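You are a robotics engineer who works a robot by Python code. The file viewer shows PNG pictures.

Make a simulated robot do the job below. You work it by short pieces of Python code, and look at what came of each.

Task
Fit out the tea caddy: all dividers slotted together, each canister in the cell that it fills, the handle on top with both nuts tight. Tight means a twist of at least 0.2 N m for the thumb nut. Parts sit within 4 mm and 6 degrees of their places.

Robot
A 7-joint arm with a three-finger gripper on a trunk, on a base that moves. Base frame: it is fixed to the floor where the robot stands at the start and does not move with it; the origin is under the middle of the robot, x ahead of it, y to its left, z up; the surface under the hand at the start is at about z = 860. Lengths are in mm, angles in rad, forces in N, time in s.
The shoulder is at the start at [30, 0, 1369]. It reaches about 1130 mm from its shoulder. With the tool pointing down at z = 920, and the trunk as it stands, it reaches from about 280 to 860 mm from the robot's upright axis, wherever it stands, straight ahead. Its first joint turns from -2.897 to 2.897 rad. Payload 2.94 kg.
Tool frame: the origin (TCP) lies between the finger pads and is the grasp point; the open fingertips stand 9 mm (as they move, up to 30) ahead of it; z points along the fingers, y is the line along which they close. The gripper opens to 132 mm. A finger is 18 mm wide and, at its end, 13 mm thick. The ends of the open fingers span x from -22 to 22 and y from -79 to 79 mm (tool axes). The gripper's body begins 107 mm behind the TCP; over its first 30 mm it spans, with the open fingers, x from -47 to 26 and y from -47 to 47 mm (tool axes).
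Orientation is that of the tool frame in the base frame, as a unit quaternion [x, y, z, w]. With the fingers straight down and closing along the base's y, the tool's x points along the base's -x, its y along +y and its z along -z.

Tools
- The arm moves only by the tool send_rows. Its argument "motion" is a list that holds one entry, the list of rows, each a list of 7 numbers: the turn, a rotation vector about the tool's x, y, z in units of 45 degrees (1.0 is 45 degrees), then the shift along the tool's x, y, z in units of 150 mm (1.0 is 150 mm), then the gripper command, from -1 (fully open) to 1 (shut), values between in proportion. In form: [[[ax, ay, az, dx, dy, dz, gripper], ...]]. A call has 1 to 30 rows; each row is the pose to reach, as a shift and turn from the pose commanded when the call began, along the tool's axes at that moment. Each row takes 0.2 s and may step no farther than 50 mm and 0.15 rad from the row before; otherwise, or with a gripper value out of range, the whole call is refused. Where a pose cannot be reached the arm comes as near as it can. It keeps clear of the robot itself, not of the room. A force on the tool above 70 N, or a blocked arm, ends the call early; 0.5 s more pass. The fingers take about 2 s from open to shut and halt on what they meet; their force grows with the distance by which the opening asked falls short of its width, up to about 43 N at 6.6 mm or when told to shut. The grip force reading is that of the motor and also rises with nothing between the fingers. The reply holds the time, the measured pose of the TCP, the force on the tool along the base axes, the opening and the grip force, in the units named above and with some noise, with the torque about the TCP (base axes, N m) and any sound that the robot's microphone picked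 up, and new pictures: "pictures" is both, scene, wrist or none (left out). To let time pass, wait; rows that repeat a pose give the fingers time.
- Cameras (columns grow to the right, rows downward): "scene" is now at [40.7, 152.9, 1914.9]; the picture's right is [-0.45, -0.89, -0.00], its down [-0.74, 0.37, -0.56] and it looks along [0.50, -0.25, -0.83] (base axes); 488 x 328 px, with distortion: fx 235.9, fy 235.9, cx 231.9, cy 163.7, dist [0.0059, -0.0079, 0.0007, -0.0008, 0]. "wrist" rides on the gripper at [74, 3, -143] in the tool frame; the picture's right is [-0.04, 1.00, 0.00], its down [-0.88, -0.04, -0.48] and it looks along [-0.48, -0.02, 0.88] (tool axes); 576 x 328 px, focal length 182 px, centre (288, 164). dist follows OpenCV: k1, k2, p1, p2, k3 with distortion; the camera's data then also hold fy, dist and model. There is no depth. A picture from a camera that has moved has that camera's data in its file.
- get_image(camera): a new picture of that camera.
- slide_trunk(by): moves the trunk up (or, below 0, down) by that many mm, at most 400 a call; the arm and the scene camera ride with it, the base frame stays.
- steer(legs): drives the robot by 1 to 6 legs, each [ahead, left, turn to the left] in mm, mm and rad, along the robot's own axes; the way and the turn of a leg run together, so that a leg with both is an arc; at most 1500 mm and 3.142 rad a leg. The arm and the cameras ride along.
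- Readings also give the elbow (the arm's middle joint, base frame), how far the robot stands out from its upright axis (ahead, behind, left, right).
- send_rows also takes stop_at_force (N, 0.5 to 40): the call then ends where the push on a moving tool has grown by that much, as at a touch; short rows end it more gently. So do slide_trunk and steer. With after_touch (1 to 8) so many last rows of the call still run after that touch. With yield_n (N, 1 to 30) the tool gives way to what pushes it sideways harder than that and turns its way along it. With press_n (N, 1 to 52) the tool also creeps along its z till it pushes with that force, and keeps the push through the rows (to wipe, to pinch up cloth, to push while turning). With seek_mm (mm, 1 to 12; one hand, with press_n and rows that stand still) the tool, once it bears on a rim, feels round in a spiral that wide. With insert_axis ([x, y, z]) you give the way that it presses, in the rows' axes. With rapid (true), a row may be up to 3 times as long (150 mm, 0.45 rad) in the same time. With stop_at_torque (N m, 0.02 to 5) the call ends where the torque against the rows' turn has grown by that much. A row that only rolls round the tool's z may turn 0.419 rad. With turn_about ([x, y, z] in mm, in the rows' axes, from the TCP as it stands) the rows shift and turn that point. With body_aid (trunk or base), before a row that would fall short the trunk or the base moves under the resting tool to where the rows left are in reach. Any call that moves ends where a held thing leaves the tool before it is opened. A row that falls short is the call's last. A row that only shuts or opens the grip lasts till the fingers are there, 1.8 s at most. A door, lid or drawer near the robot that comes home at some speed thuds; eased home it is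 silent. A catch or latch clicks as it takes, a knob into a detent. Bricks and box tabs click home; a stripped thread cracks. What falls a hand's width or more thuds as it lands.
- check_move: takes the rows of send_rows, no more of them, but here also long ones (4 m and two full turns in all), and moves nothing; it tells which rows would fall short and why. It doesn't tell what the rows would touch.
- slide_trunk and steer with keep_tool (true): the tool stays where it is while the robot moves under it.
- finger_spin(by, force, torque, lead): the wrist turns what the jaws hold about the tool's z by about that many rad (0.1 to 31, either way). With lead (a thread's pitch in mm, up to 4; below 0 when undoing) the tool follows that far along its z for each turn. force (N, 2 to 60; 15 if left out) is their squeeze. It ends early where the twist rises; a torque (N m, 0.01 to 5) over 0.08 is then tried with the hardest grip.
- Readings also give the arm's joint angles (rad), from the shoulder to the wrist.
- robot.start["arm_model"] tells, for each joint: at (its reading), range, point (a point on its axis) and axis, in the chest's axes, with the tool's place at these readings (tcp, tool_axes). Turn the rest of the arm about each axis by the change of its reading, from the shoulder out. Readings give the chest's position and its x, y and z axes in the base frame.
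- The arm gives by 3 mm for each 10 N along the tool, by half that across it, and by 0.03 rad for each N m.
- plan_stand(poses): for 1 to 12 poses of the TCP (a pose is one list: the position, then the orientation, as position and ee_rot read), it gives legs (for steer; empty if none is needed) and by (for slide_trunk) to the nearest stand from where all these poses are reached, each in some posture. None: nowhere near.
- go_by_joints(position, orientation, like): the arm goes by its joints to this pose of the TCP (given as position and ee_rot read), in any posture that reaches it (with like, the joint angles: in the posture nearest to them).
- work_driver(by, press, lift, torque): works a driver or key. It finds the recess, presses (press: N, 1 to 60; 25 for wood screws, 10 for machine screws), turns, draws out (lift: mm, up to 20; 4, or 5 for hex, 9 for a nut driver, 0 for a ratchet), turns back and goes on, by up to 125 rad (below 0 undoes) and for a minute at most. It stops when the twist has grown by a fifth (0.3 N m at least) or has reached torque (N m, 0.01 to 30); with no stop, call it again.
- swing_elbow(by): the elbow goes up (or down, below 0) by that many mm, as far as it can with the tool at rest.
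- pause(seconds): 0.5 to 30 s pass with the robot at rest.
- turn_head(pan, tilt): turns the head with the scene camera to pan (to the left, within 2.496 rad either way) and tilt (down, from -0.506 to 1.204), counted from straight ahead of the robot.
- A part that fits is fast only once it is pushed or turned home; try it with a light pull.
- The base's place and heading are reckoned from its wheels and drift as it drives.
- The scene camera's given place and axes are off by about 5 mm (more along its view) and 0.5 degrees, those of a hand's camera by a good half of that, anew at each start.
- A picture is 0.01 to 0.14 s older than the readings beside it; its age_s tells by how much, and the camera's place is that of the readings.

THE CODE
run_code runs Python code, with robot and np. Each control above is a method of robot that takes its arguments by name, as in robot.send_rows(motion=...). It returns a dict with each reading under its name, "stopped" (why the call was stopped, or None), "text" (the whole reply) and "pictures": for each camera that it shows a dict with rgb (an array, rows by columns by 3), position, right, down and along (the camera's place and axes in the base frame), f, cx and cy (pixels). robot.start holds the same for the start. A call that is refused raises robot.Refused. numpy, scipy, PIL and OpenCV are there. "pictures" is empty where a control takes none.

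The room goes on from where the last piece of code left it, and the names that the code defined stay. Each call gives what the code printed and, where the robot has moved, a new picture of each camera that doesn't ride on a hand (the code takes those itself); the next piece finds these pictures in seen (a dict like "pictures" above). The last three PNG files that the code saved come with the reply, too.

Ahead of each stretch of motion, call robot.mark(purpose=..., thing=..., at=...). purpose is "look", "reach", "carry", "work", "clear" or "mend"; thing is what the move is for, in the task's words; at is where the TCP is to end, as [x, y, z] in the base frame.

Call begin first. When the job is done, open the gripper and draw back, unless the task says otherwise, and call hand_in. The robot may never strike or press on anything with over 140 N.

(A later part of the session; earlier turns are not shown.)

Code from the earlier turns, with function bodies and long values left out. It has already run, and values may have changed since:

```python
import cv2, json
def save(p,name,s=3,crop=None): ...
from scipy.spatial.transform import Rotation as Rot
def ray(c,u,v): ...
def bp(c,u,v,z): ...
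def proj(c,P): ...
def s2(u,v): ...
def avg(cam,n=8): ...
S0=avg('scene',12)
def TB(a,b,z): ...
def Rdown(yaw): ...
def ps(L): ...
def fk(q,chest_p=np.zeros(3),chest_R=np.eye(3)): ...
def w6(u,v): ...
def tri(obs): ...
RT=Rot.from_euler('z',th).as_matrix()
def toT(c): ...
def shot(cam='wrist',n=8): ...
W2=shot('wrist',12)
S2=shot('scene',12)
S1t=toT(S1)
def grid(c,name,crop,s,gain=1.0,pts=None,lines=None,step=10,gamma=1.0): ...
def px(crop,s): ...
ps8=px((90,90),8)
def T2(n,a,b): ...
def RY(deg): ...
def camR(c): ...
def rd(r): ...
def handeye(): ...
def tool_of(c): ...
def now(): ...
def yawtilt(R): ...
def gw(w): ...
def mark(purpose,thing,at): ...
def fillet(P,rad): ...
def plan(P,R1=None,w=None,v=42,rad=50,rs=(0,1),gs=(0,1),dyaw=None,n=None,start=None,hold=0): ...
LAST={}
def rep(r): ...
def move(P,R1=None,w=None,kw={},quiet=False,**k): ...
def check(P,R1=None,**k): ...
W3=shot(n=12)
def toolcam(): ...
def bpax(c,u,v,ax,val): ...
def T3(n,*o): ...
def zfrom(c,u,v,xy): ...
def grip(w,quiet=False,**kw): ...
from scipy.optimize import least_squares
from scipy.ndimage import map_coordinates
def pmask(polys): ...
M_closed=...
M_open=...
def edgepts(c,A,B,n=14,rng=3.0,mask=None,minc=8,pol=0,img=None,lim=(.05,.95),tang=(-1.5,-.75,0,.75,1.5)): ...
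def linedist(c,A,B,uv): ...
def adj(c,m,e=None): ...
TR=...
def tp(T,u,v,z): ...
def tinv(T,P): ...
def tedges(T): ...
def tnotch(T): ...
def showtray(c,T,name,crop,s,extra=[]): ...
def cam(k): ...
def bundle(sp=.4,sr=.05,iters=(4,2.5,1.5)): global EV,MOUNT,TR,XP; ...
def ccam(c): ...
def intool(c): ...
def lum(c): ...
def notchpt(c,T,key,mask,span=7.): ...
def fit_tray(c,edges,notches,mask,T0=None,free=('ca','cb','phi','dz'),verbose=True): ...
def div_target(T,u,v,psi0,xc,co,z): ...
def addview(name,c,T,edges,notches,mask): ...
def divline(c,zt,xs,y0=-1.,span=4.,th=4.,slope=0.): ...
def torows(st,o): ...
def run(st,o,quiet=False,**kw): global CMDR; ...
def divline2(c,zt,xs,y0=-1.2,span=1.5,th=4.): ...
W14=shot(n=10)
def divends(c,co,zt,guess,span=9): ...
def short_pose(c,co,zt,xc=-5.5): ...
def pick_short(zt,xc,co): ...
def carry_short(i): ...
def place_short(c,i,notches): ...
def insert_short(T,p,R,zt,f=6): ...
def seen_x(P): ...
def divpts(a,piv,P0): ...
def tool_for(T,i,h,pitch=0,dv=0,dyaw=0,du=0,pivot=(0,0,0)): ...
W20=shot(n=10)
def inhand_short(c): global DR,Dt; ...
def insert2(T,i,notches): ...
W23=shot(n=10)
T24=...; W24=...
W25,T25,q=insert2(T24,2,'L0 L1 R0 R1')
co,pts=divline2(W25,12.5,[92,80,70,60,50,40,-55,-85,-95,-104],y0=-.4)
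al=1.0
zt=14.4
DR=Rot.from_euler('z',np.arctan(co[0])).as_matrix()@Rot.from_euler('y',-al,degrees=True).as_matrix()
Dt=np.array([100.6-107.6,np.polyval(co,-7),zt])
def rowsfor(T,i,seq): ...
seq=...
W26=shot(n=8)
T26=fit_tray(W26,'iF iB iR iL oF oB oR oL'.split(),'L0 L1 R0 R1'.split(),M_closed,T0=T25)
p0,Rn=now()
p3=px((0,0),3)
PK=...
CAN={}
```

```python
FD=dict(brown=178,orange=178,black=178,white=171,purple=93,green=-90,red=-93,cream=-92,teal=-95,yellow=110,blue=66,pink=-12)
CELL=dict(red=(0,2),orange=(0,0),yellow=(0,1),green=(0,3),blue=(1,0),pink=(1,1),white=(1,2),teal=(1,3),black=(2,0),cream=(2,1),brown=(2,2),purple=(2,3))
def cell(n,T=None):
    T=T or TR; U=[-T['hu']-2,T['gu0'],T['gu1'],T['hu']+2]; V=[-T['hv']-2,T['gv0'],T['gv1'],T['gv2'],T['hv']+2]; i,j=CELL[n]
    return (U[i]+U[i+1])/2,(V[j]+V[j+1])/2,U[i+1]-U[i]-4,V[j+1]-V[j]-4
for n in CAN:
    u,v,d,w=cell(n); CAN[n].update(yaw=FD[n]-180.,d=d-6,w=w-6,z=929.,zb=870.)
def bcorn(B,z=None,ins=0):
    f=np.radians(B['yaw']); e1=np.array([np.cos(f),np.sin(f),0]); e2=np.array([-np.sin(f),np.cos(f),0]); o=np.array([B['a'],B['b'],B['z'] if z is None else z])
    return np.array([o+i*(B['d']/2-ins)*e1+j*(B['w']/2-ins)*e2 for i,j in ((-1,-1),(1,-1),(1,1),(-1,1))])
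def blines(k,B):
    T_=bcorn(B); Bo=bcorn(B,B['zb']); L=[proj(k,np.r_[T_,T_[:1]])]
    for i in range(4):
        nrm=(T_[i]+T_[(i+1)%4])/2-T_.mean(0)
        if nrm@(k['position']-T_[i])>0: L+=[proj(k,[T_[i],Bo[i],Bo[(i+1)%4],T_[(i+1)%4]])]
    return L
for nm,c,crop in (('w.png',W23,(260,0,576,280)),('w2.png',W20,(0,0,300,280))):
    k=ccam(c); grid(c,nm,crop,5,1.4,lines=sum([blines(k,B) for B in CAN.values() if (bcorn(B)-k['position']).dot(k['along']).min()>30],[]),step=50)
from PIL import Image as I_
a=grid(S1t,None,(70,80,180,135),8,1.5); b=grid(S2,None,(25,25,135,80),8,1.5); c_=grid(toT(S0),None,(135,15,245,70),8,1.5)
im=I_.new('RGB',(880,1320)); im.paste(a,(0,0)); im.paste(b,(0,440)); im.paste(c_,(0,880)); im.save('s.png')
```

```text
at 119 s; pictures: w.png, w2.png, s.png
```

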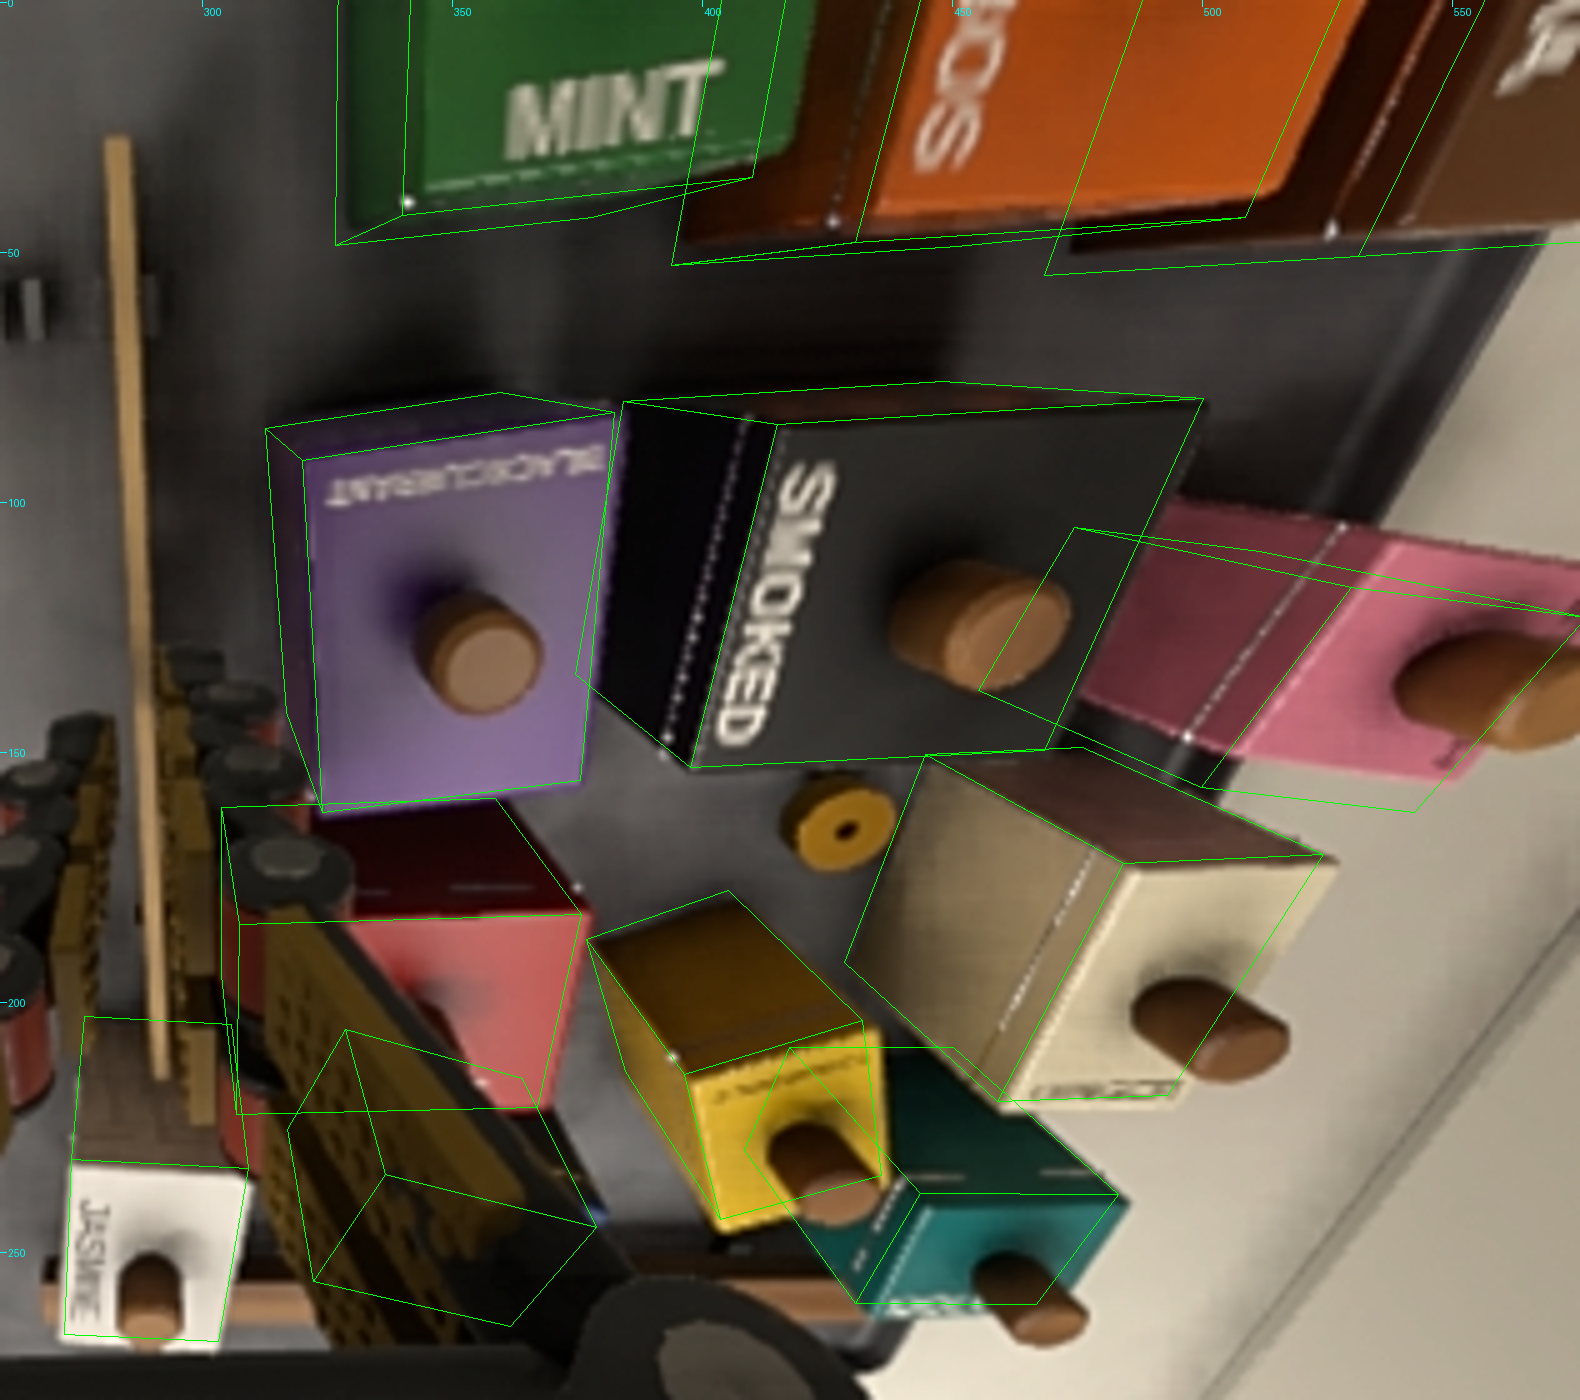

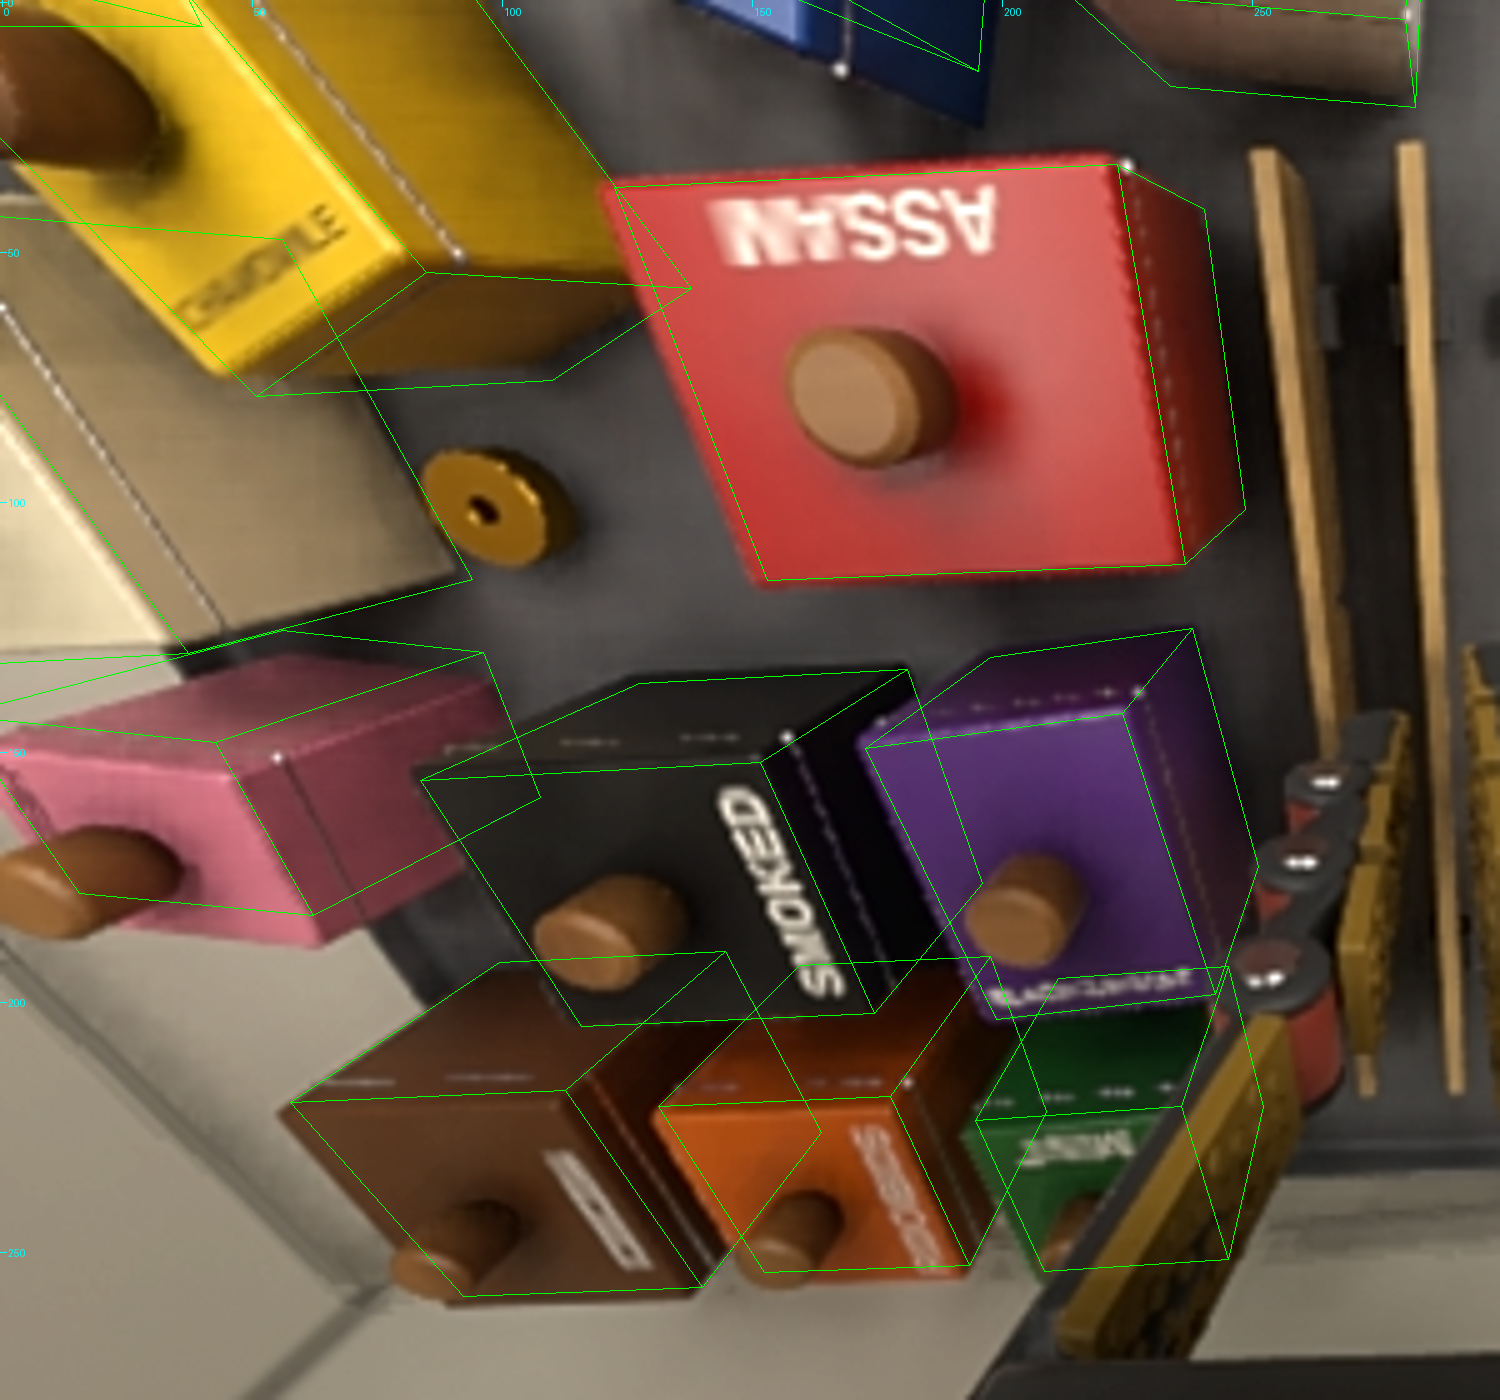

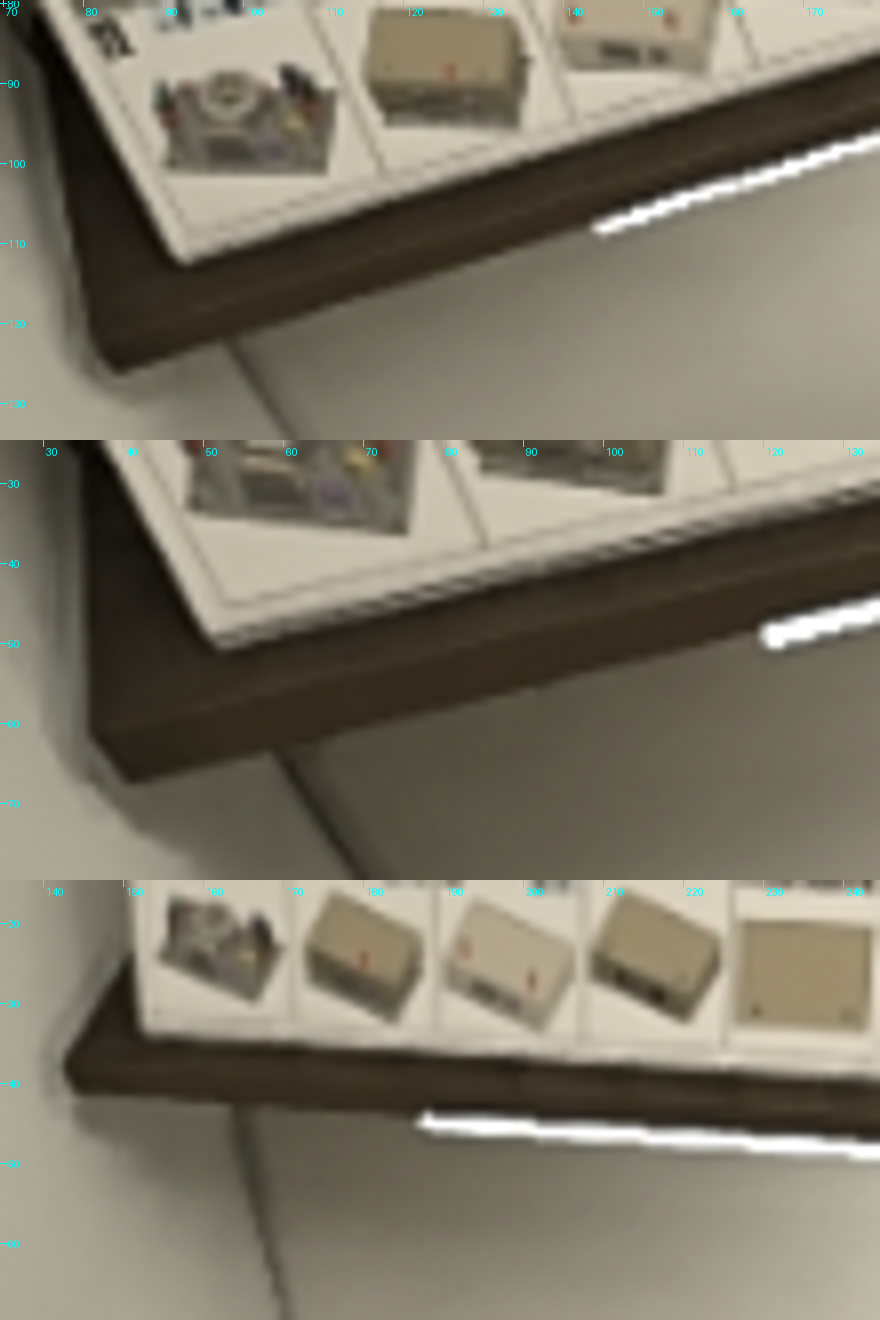

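```python
print('shelf',tri([(S1t,84.5,126),(S2,41,67.3),(toT(S0),144.5,41)]),tri([(S1t,143.5,108.3),(S2,119.7,49.5),(toT(S0),186.5,44.7)]))
KR,KH=9.,18.
def knobpts(B):
    t=np.linspace(0,2*np.pi,20,endpoint=False); return np.r_[np.c_[B['a']+KR*np.cos(t),B['b']+KR*np.sin(t),np.full(20,B['z'])],np.c_[B['a']+KR*np.cos(t),B['b']+KR*np.sin(t),np.full(20,B['z']+KH)]]
def hull(k,P):
    if ((P-k['position'])@k['along']).min()<15: return None
    return cv2.convexHull(np.clip(proj(k,P),-3000,3000).round().astype(np.int32))
def fingermask(w):
    k=intool(W26); h=w/2; m=np.zeros((328,576),np.uint8)
    def box(x0,x1,s,secs):
        for (z0,i0,o0),(z1,i1,o1) in zip(secs[:-1],secs[1:]):
            P=np.array([[x,s*y-.3,z] for x in (x0,x1) for z,ys in ((z0,(i0,o0)),(z1,(i1,o1))) for y in ys]); cv2.fillConvexPoly(m,hull(k,P),1)
    secs=[(26,h-.5,h+14),(2,h,h+15),(-6,h,h+21),(-35,h+1,h+23),(-56,h+2,h+23),(-66,h+6,h+24),(-108,24+h*.2,46)]
    box(-23,23,1,secs); box(-10,10,-1,secs)
    cv2.fillPoly(m,[np.array([(188,268),(372,265),(385,252),(410,254),(442,285),(492,328),(83,328),(128,288)],np.int32)],1); return m
def boxedges(k,B,sides=True):
    T_=bcorn(B,B['z']-.4,.4); Tv=bcorn(B); Bo=bcorn(B,B['zb']); E=[]; vis=[]
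    for i in range(4):
        nrm=(Tv[i]+Tv[(i+1)%4])/2-Tv.mean(0); nrm/=np.linalg.norm(nrm); d=k['position']-Tv[i]; vis.append(nrm@d/np.linalg.norm(d))
    for i in range(4):
        j=(i+1)%4; E.append(('t%d'%i,T_[i],T_[j]))
        if sides and vis[i]>.12: E.append(('b%d'%i,Bo[i],Bo[j]))
        if sides and (vis[i]>.08)!=(vis[i-1]>.08) and min(vis[i],vis[i-1])<0: E.append(('v%d'%i,Tv[i],Bo[i]))
    return E
def occl(k,n,others,fm,B=None):
    B=B or others[n]; m=fm.copy(); c0=np.array([B['a'],B['b']])-k['position'][:2]
    for o,O in others.items():
        if o==n: continue
        if np.linalg.norm(np.array([O['a'],O['b']])-k['position'][:2])<np.linalg.norm(c0):
            for P in (np.r_[bcorn(O),bcorn(O,O['zb'])],knobpts(O)):
                h=hull(k,P)
                if h is not None: cv2.fillConvexPoly(m,h,1)
    h=hull(k,knobpts(B))
    if h is not None: cv2.fillConvexPoly(m,h,1)
    return m
def fitbox(n,views,B0,others,free=('a','b','yaw'),rngs=(5,3,2),prior=dict(a=8,b=8,yaw=8,d=5,w=5,z=3),sides=True):
    B=dict(B0)
    def mk(x):
        Bn=dict(B0)
        for f_,v in zip(free,x): Bn[f_]=B0[f_]+v
        Bn['zb']=B0['zb']+Bn['z']-B0['z']; return Bn
    x=np.zeros(len(free)); imgs=[np.sqrt(k['rgb'].astype(float))*16 for k,fm in views]
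    for rng in rngs:
        B=mk(x); OB=[]
        for (k,fm),img in zip(views,imgs):
            if ((bcorn(B)-k['position'])@k['along']).min()<30: continue
            m=occl(k,n,others,fm,B)
            for e,A,C in boxedges(k,B,sides):
                uv=edgepts(k,A,C,n=14,rng=rng,mask=m,minc=5,img=img,lim=(.1,.9))
                if len(uv): OB.append((k,e,uv))
        def f(x):
            B=mk(x); T_=bcorn(B,B['z']-.4,.4); Tv=bcorn(B); Bo=bcorn(B,B['zb']); r_=[x/np.array([prior[q] for q in free])]
            for k,e,uv in OB:
                i=int(e[1]); j=(i+1)%4; A,C={'t':(T_[i],T_[j]),'b':(Bo[i],Bo[j]),'v':(Tv[i],Bo[i])}[e[0]]
                r_.append(linedist(k,A,C,uv)/(.7 if e[0]=='t' else 1.))
            return np.concatenate(r_)
        s=least_squares(f,x,loss='cauchy'); x=s.x
    r_=f(x)[len(free):]; B=mk(x); B['q']=(len(r_),round(float(np.median(abs(r_))),2)) if len(r_) else (0,0); B['e']=[e for _,e,_ in OB]; return B
def fmt(B): return ' '.join('%s %.1f'%(k_,B[k_]) for k_ in ('a','b','yaw','d','w','z'))+' '+str(B.get('q'))
CAN['pink'].update(a=992,b=461); CAN['blue'].update(a=807,b=303)
for n in CAN: CAN[n].update(z=930.)
VW=[(ccam(W3),fingermask(17)),(ccam(W14),fingermask(11)),(ccam(W20),fingermask(11)),(ccam(W23),fingermask(9)),(ccam(W2),M_open)]
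for it in range(2):
  for n in CAN:
    B=fitbox(n,VW,CAN[n],CAN); CAN[n]=B
for n in CAN:
    B=fitbox(n,VW,CAN[n],CAN,free=('a','b','yaw','d','w','z'),rngs=(3,2)); print(n,fmt(CAN[n]),'| free',fmt(B),'cell',np.array(cell(n)[2:]))
for nm,c,crop in (('w.png',W23,(260,0,576,280)),('w2.png',W3,(0,0,300,280))):
    k=ccam(c); grid(c,nm,crop,4,1.4,lines=sum([blines(k,B) for B in CAN.values() if (bcorn(B)-k['position']).dot(k['along']).min()>30],[]),step=50)
grid(S2,'s.png',(115,115,265,200),9,1.4,lines=[proj(S2,np.r_[bcorn(B),bcorn(B)[:1]]) for B in CAN.values()])
```

```text
shelf (array([ 978.92,  684.45, 1320.97]), [[-0.3, -1.9], [2.2, 0.3], [-1.3, 1.0]]) (array([ 975.35,  481.66, 1319.98]), [[-0.1, -1.3], [0.9, 0.5], [-0.7, 0.6]])
purple a 795.1 b 481.6 yaw -87.8 d 72.4 w 54.6 z 930.0 (362, 0.56) | free a 796.8 b 481.2 yaw -87.8 d 70.7 w 58.0 z 929.7 (416, 0.39) cell [78.43 60.64]
black a 887.0 b 480.4 yaw -2.6 d 72.4 w 66.8 z 930.0 (325, 0.93) | free a 887.1 b 481.1 yaw -2.5 d 71.2 w 69.5 z 929.8 (334, 0.64) cell [78.43 72.76]
cream a 968.9 b 378.9 yaw -271.7 d 72.4 w 42.8 z 930.0 (228, 0.64) | free a 970.8 b 378.4 yaw -272.2 d 72.7 w 46.9 z 929.9 (240, 0.5) cell [78.43 48.77]
yellow a 893.6 b 337.8 yaw -71.8 d 60.9 w 42.8 z 930.0 (223, 0.51) | free a 896.2 b 335.4 yaw -70.8 d 66.2 w 46.1 z 929.5 (256, 0.65) cell [66.87 48.77]
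teal a 965.2 b 279.2 yaw -271.4 d 49.0 w 54.6 z 930.0 (108, 0.74) | free a 961.9 b 282.4 yaw -272.0 d 50.1 w 56.8 z 933.0 (114, 0.27) cell [55.03 60.64]
white a 718.3 b 300.0 yaw -10.3 d 49.0 w 78.7 z 930.0 (132, 0.39) | free a 719.5 b 298.8 yaw -10.4 d 52.1 w 80.1 z 929.0 (134, 0.22) cell [55.03 84.73]
red a 790.2 b 387.0 yaw -271.7 d 60.9 w 78.7 z 930.0 (268, 0.59) | free a 790.8 b 386.4 yaw -272.4 d 61.5 w 80.9 z 929.9 (271, 0.44) cell [66.87 84.73]
brown a 981.3 b 575.5 yaw -1.9 d 72.4 w 78.7 z 930.0 (184, 0.53) | free a 982.5 b 576.4 yaw -1.5 d 71.3 w 81.1 z 929.2 (194, 0.44) cell [78.43 84.73]
orange a 890.5 b 577.0 yaw 0.4 d 60.9 w 66.8 z 930.0 (191, 0.88) | free a 888.6 b 577.9 yaw -0.7 d 63.3 w 69.0 z 931.1 (196, 0.42) cell [66.87 72.76]
green a 811.7 b 584.5 yaw -267.0 d 60.9 w 54.6 z 930.0 (205, 0.44) | free a 812.1 b 585.6 yaw -267.0 d 63.2 w 56.8 z 931.5 (202, 0.46) cell [66.87 60.64]
pink a 985.6 b 458.6 yaw -194.5 d 49.0 w 42.8 z 930.0 (228, 0.69) | free a 989.1 b 459.8 yaw -192.2 d 50.3 w 46.0 z 928.1 (233, 0.31) cell [55.03 48.77]
blue a 806.2 b 301.7 yaw -122.4 d 49.0 w 66.8 z 930.0 (50, 0.23) | free a 807.9 b 301.5 yaw -121.3 d 49.2 w 66.5 z 927.3 (51, 0.2) cell [55.03 72.76]
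at 119 s; pictures: w.png, w2.png, s.png
```

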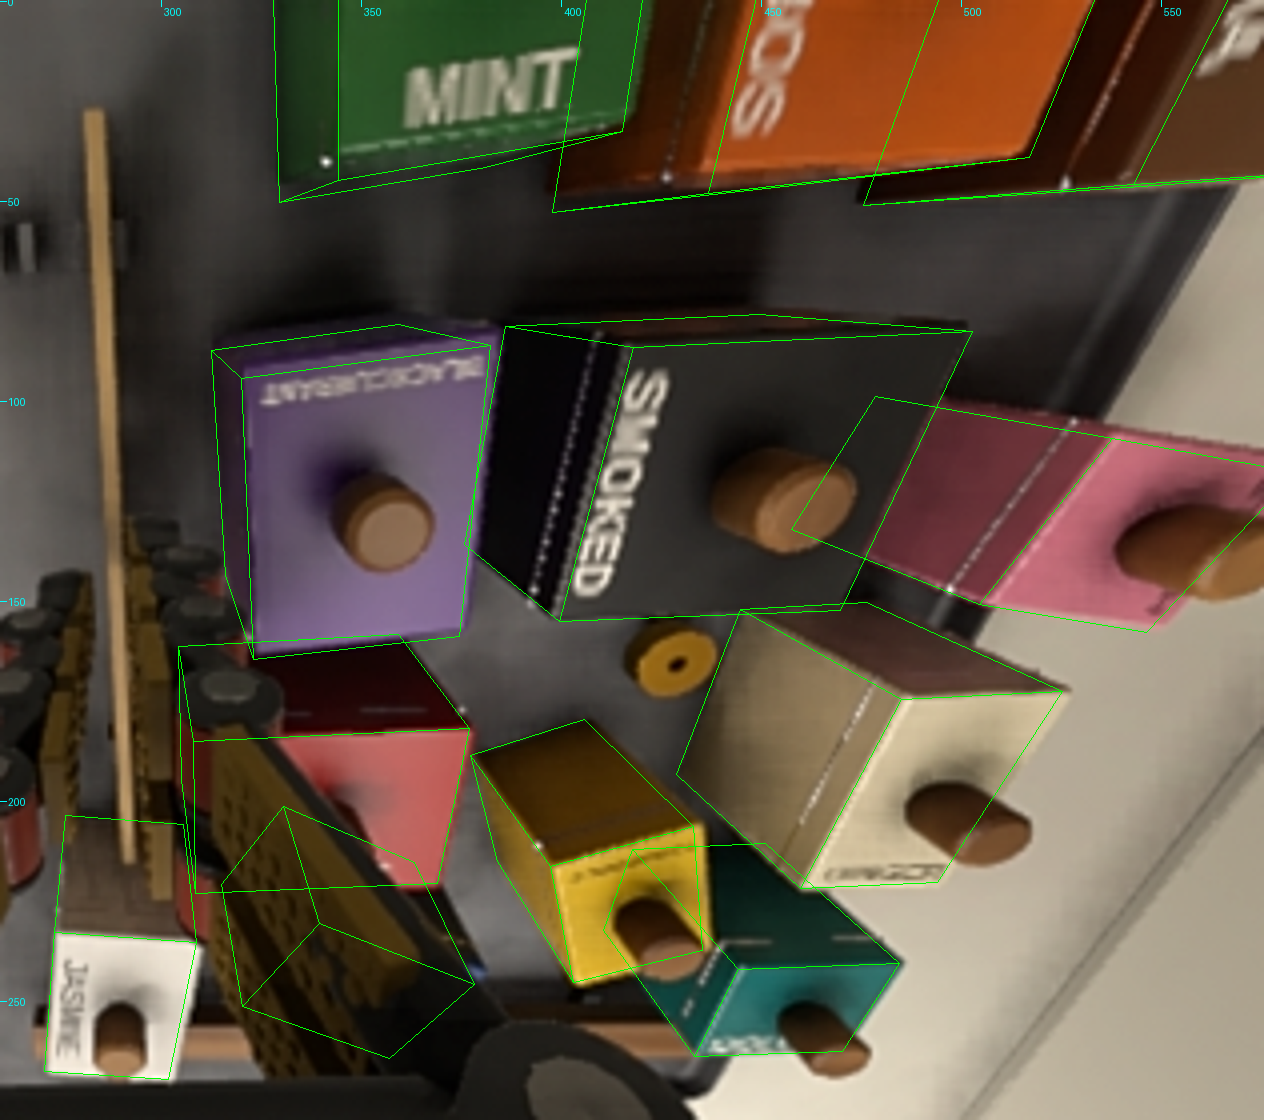

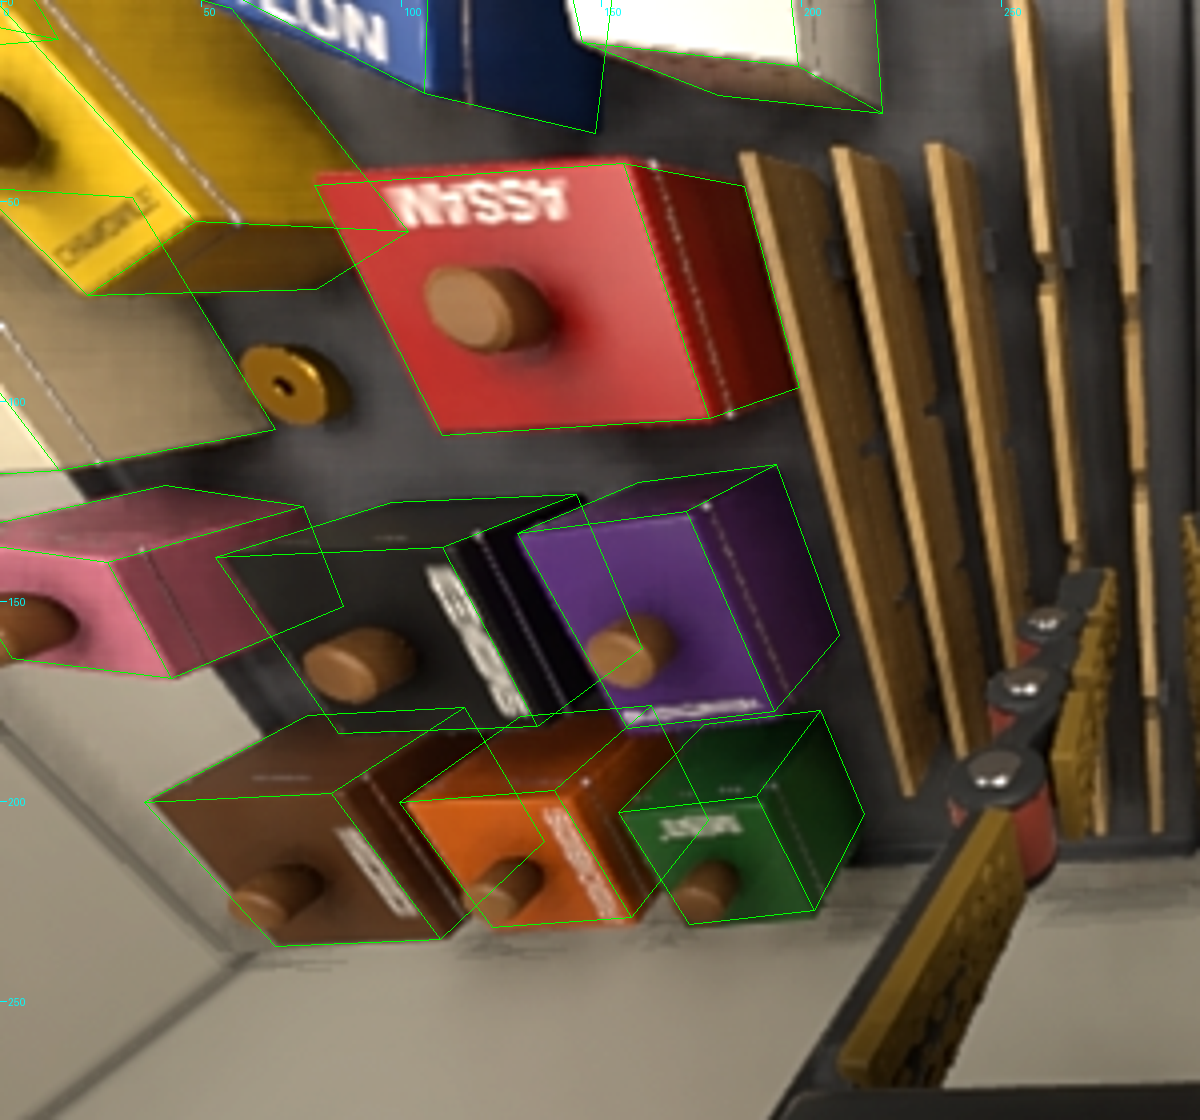

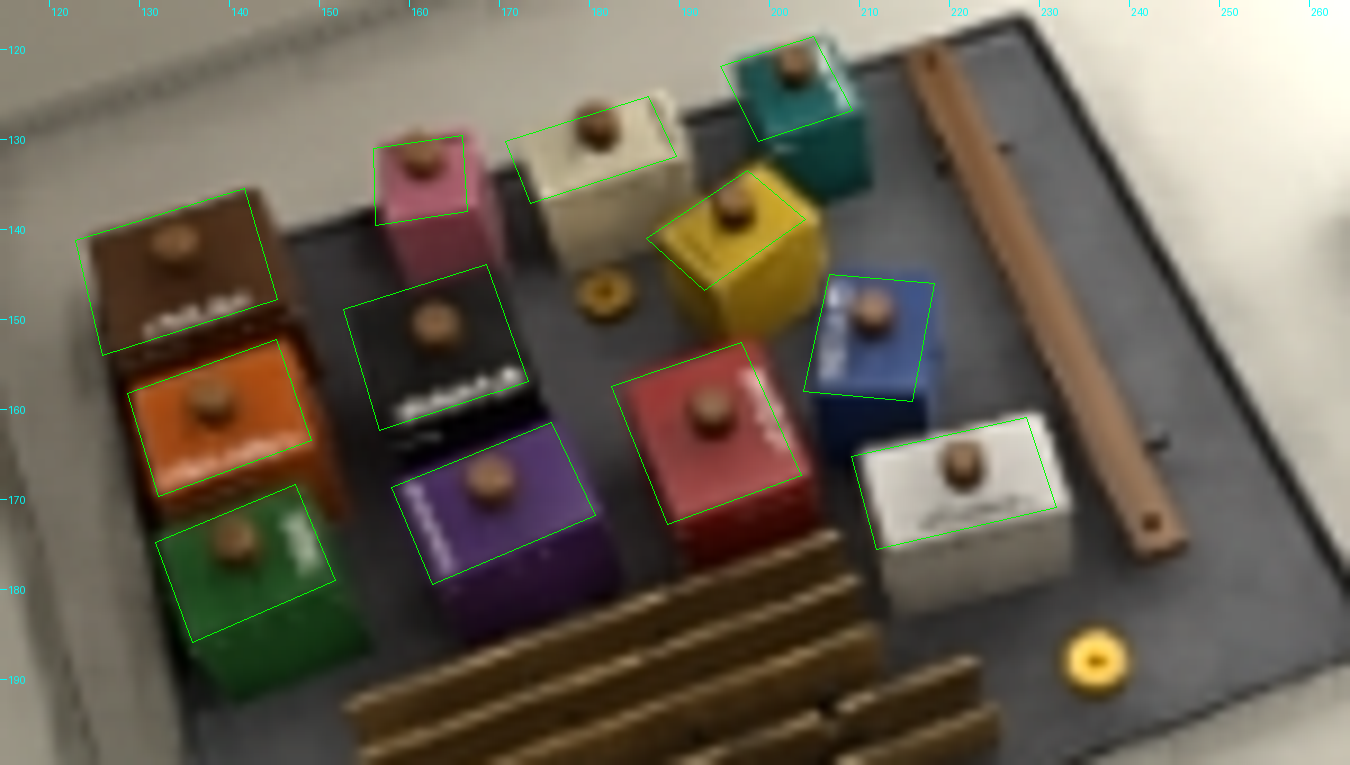

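```python
for n in CAN:
    u,v,d,w=cell(n); CAN[n].update(d=d-4,w=w-4); CAN[n]['yaw']=(CAN[n]['yaw']+180)%360-180
CAN['white'].update(a=719.5,b=299); CAN['blue'].update(a=807.5,b=301.5); CAN['yellow'].update(a=895,b=336.5); CAN['pink'].update(a=989,b=459.8); CAN['teal'].update(a=964,b=280.5); CAN['cream'].update(a=970.5); CAN['purple'].update(a=796.5)
ONMAT={n:dict(B) for n,B in CAN.items()}; INTRAY={}
def showbox(c,B,name,crop=(150,30,430,270),s=4,extra=[],gain=1.3):
    k=ccam(c); P=knobpts(B); grid(c,name,crop,s,gain,gamma=.85,lines=blines(k,B)+[proj(k,np.r_[P[20:],P[20:21]])]+extra,step=20)
p0,_=now(); B=CAN['white']
mark('clear','third short divider',[p0[0],p0[1],1000])
r=grip(11,quiet=True)
mark('reach','white canister',[B['a'],B['b'],958])
r=move([[p0[0],p0[1]-5,1080],[B['a'],B['b'],1080],[B['a'],B['b'],992]],RY(B['yaw']),w=34,rad=55,rs=(.1,.8),gs=(.3,.7),hold=2)
Wp=shot(n=8); Bp=fitbox('white',[(ccam(Wp),fingermask(34))],B,ONMAT,free=('a','b','yaw','d','w','z')); print(fmt(Bp),Bp['e'])
showbox(Wp,Bp,'w.png',(130,30,450,290),5)
```

```text
t 124.6 p [719.52 299.17 992.81] yaw -10.33 tilt [0.04 0.06] F [-0.09 -0.42  0.5 ] M [-0.   -0.01  0.02] w 33.7 gf 0.0 stop None
   > mean force: [-0.01, -0.31, -0.06]
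   > joints allow a turn about the tool's z of: [2.793, -3.142]
a 718.9 b 296.3 yaw -9.9 d 51.9 w 80.7 z 930.1 (69, 0.21) ['t0', 'v0', 't1', 't2', 't3', 'b3', 'v3']
at 125 s; pictures: scene, w.png
```

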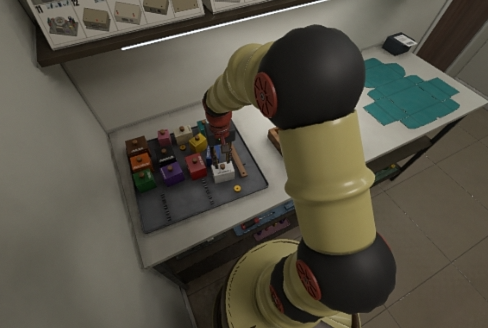

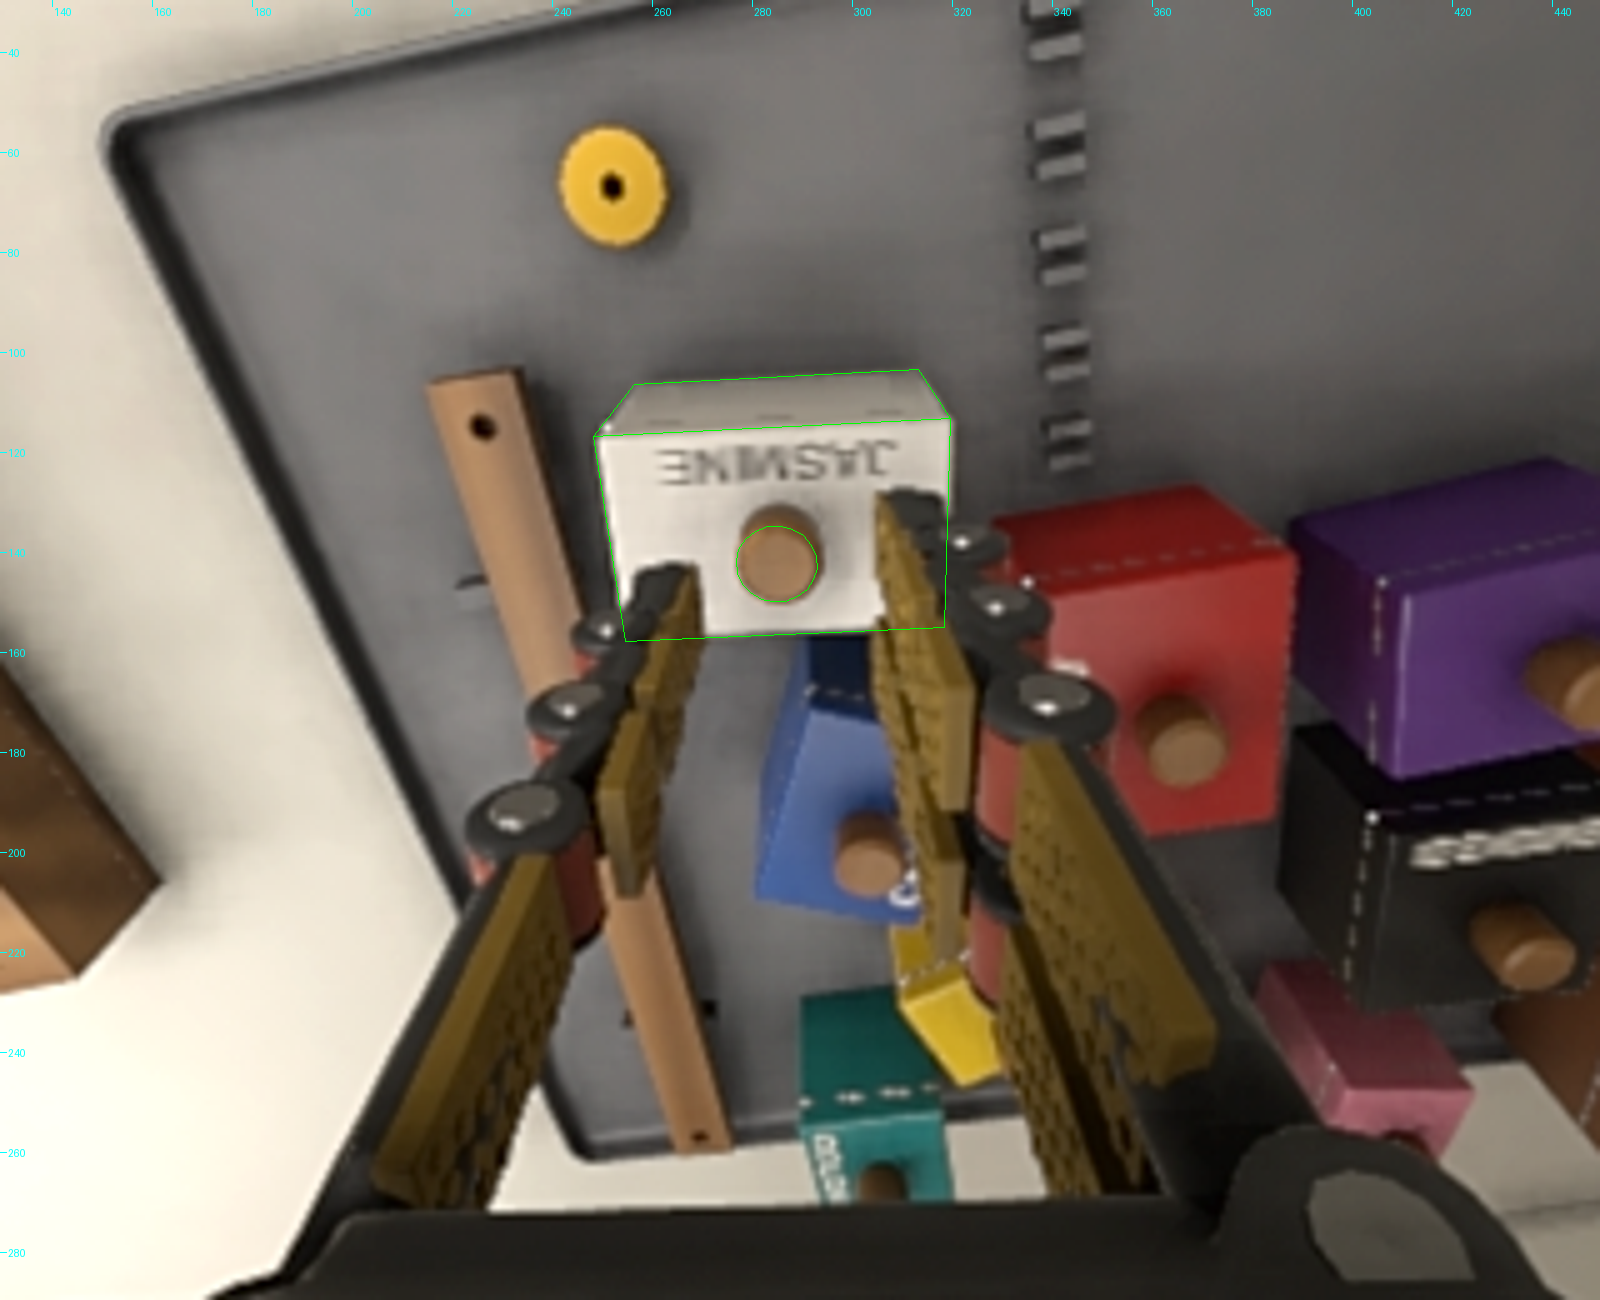

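```python
PSI={}; PICKS=[]
def boxintool(c,B):
    p,R=tool_of(c); return R.T@(np.array([B['a'],B['b'],B['z']])-p), B['yaw']-yawtilt(R)[0]
def pickcan(n,Bp):
    p0,Rn=now(); R=RY(yawtilt(Rn)[0]); q=np.array([Bp['a'],Bp['b'],Bp['z']+28])-R@[0,-.3,0]
    r=move([[q[0],q[1],p0[2]-10],q],R,v=10,rad=5,rs=(0,.3),kw=dict(stop_at_force=6),quiet=True)
    if r['stopped']: rep(r); return False
    grip(0); HELD.update(n=n,t=np.array([0,-.3,28.]),yaw=Bp['yaw']-yawtilt(R)[0],B=dict(Bp)); return True
HELD={}
def heldbox(c):
    p,R=tool_of(c); q=p+R@HELD['t']; B=dict(HELD['B']); B.update(a=q[0],b=q[1],z=q[2],zb=q[2]-60,yaw=yawtilt(R)[0]+HELD['yaw']); return B
def placepose(n,T,z):
    u,v,_,_=cell(n,T); R=RY(T['phi']-HELD['yaw']); return tp(T,u,v,z)-R@[HELD['t'][0],HELD['t'][1],0],R
def carrycan(n,via,dyaw=None,rs=(.2,.85),zh=1030):
    p0,Rn=now(); q,R=placepose(n,TR,zh); mark('carry',n+' canister',[q[0],q[1],964])
    ONMAT.pop(n,None)
    return move(via+[[q[0],q[1],1058],q],R,rad=45,rs=rs,dyaw=dyaw,hold=2)
def postpts(T,s):
    t=np.linspace(0,2*np.pi,10); return np.array([tp(T,7*np.cos(x),s*152.5+7*np.sin(x),z) for x in t for z in (T['zr'],1036)])
def traymask(c,extra=[],w=20):
    k=ccam(c); m=fingermask(w)
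    PP=[postpts(TR,1),postpts(TR,-1)]
    for B in list(INTRAY.values())+extra: PP+=[np.r_[bcorn(B,None,-1.5),bcorn(B,max(B['zb'],TR['zr']),-1.5)],knobpts(B)]
    for P in PP:
        h=hull(k,P)
        if h is not None: cv2.fillConvexPoly(m,h,1)
    return m
def measure_hover(n,show=True):
    c=shot(n=8); B=fitbox(n,[(ccam(c),fingermask(20))],heldbox(c),{},free=('a','b','yaw','z'),rngs=(4,2.5,2),prior=dict(a=3,b=3,yaw=4,z=2))
    t,y=boxintool(c,B); y=(y+180)%360-180; print('in hand',t,'yaw %.1f (was %.1f)'%(y,(HELD['yaw']+180)%360-180),B['q'],B['e']); HELD.update(t=t,yaw=y)
    T=fit_tray(c,'iF iB iR iL oF oB oR oL'.split(),'L0 L1 R0 R1'.split(),traymask(c,[B]))
    if show:
        k=ccam(c); showbox(c,B,'w.png',(40,0,540,290),3,extra=[proj(k,np.linspace(A,C,2)) for e,(A,C) in tedges(T).items() if e[0] in 'io' and (np.array([A,C])-k['position']).dot(k['along']).min()>20],gain=1.1)
    q,R=placepose(n,T,1030); print('to correct',(q-now()[0])[:2],'%.2f'%((yawtilt(R)[0]-yawtilt(now()[1])[0]+180)%360-180)); return c,T
PICKS.append(Wp)
if pickcan('white',Bp):
    p0,_=now()
    carrycan('white',[[p0[0]-5,p0[1],1040],[625,15,1058]])
    Wh,Th=measure_hover('white')
```

```text
t 127.7 p [718.92 296.61 959.22] yaw -10.30 tilt [-0.08 -0.02] F [-0.77  0.45  1.9 ] M [0.03 0.02 0.  ] w 19.2 gf 40.0 stop None
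   > mean force: [-0.15, 0.39, 0.36]
   > joints allow a turn about the tool's z of: [2.793, -3.142]
t 132.1 p [ 706.06 -103.95 1027.93] yaw 0.31 tilt [ 0.01 -0.18] F [-0.97  0.2  -1.6 ] M [-0.01 -0.01  0.  ] w 19.2 gf 43.5 stop None
   > mean force: [0.22, 0.11, -1.26]
   > joints allow a turn about the tool's z of: [3.665, -2.269]
in hand [-0.59 -0.26 28.08] yaw 0.1 (was 0.5) (65, 0.37) ['t0', 'v0', 't1', 't2', 't3', 'b3', 'v3']
tray {'ca': 713.13, 'cb': -137.83, 'phi': 0.87, 'zr': 915.43} {'iF': (24, 0.2), 'iB': (8, -0.2), 'iR': (24, 0.1), 'iL': (23, -0.0), 'oF': (24, -0.1), 'oB': (8, -0.1), 'oR': (21, 0.0), 'oL': (20, -0.1), 'L0': (1, -0.5), 'L1': (1, -0.1), 'R0': (1, 1.4), 'R1': (1, -0.9), 'p': (4, 0.0)}
to correct [ 0.21 -1.27] 0.47
at 132 s; pictures: scene, w.png
```

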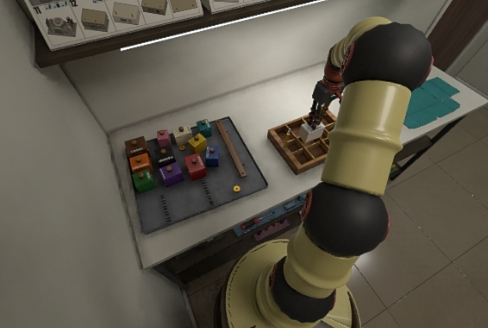

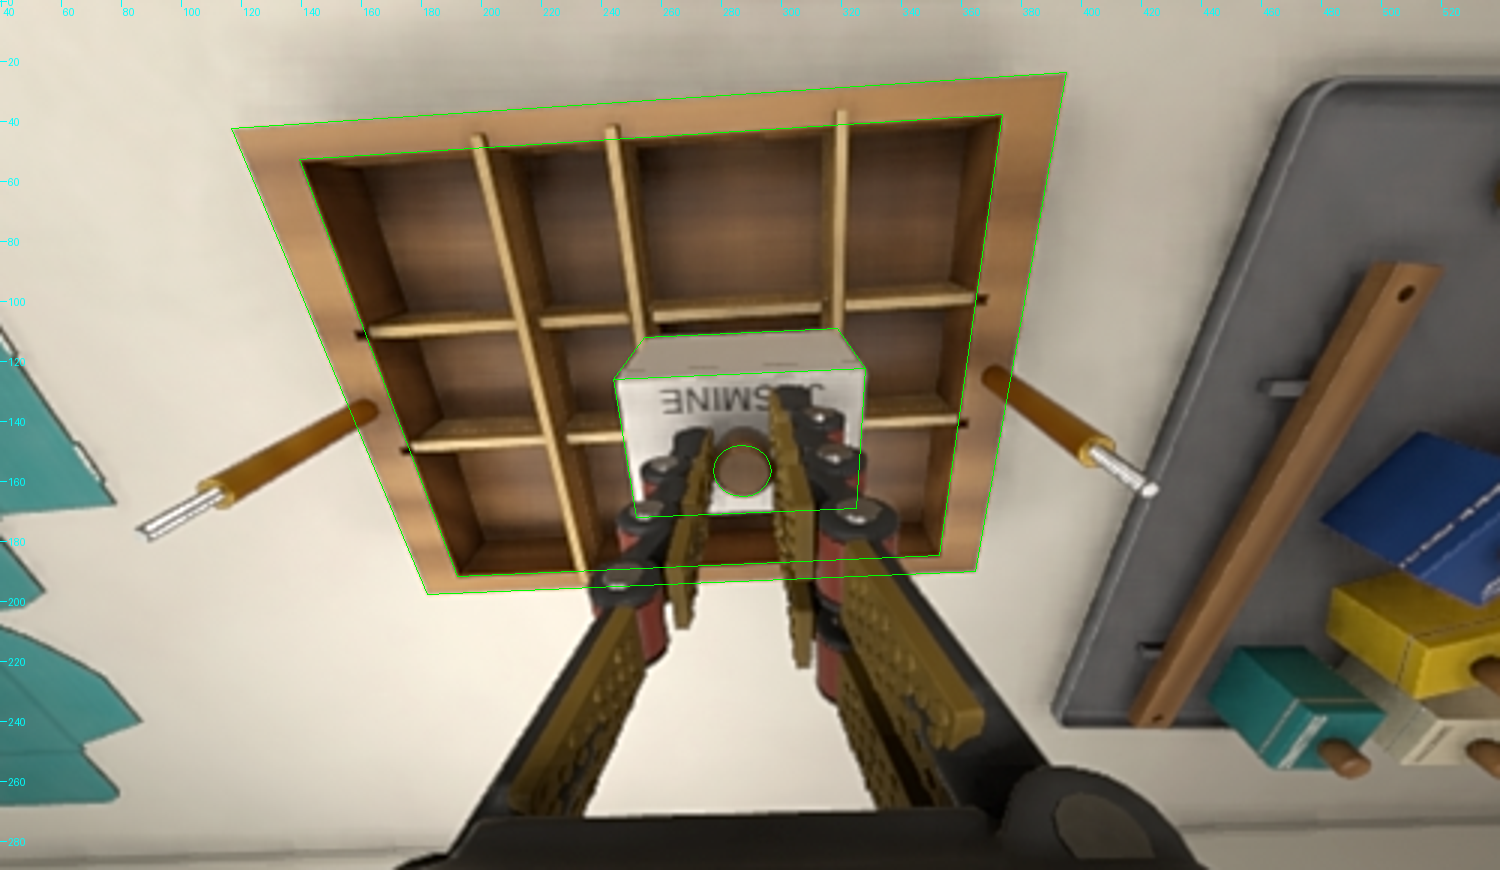

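```python
KR=10.
def lowercan(n,T,f=4):
    zs=T['zf']+60+HELD['t'][2]; q,R=placepose(n,T,zs-4); p0,_=now()
    r=move([[q[0],q[1],p0[2]-9],q],R,v=8,rad=3,rs=(0,.15),kw=dict(stop_at_force=f),quiet=True)
    c=shot(n=5); B=heldbox(c); T2=fit_tray(c,'iF iB iR iL oF oB oR oL'.split(),'L0 L1 R0 R1'.split(),traymask(c,[B]),T0=T,verbose=False)
    u,v,_,_=cell(n); e=tinv(T2,[B['a'],B['b'],B['zb']])-[u,v,T2['zf']]
    print(n,'stop:',(r['stopped'] or 'none')[:18],'F',RT.T@np.array(r['ft_force']),'off its place',e); LAST['c']=c
    return abs(e[2])<3.5 and bool(r['stopped'])
def setdown(n):
    u,v,_,_=cell(n); q=tp(TR,u,v,0); INTRAY[n]=dict(HELD['B'],a=q[0],b=q[1],yaw=TR['phi'],z=TR['zf']+60,zb=TR['zf'])
    p0,_=now(); mark('clear',n+' canister',[p0[0],p0[1],1010]); grip(32,quiet=True)
def goto_can(n,psi,via,zh=992,rs=(.12,.8),dyaw=None):
    B=ONMAT[n]; p0,_=now(); mark('reach',n+' canister',[B['a'],B['b'],958])
    r=move([[p0[0],p0[1],1020]]+via+[[B['a'],B['b'],zh]],RY(psi),rad=45,rs=rs,dyaw=dyaw,hold=2)
    return look_can(n)
def look_can(n):
    c=shot(n=8); PICKS.append(c); V=[(ccam(c),fingermask(32))]
    Bp=fitbox(n,V,ONMAT[n],ONMAT,free=('a','b','yaw','z'),rngs=(6,3,2)); Bf=fitbox(n,V,Bp,ONMAT,free=('a','b','yaw','d','w'),rngs=(4,2))
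    print(n,fmt(Bp),Bp['e'],'| sizes',fmt(Bf)); showbox(c,Bp,'w2.png',(130,40,450,280),4); return Bp
ok=lowercan('white',Th)
if ok:
    setdown('white')
    Bp=goto_can('red',ONMAT['red']['yaw'],[[640,15,1020],[790,386,1030]])
```

```text
white stop: stopped in row 11: F [ 0.88 -1.34 -0.2 ] off its place [ 1.01 -0.74  3.35]
t 141.4 p [790.49 387.19 993.54] yaw 88.33 tilt [-0.06  0.04] F [-0.03  0.22 -0.1 ] M [ 0.   -0.02 -0.01] w 32.0 gf 0.0 stop None
   > mean force: [0.28, -0.01, -0.18]
   > joints allow a turn about the tool's z of: [4.363, -1.571]
red a 792.2 b 385.2 yaw 86.2 d 62.9 w 80.7 z 930.8 (72, 0.48) ['t0', 'v0', 't1', 't2', 't3', 'b3', 'v3'] | sizes a 792.2 b 385.1 yaw 86.6 d 63.1 w 80.4 z 930.8 (68, 0.49)
at 141 s; pictures: scene, w2.png
```

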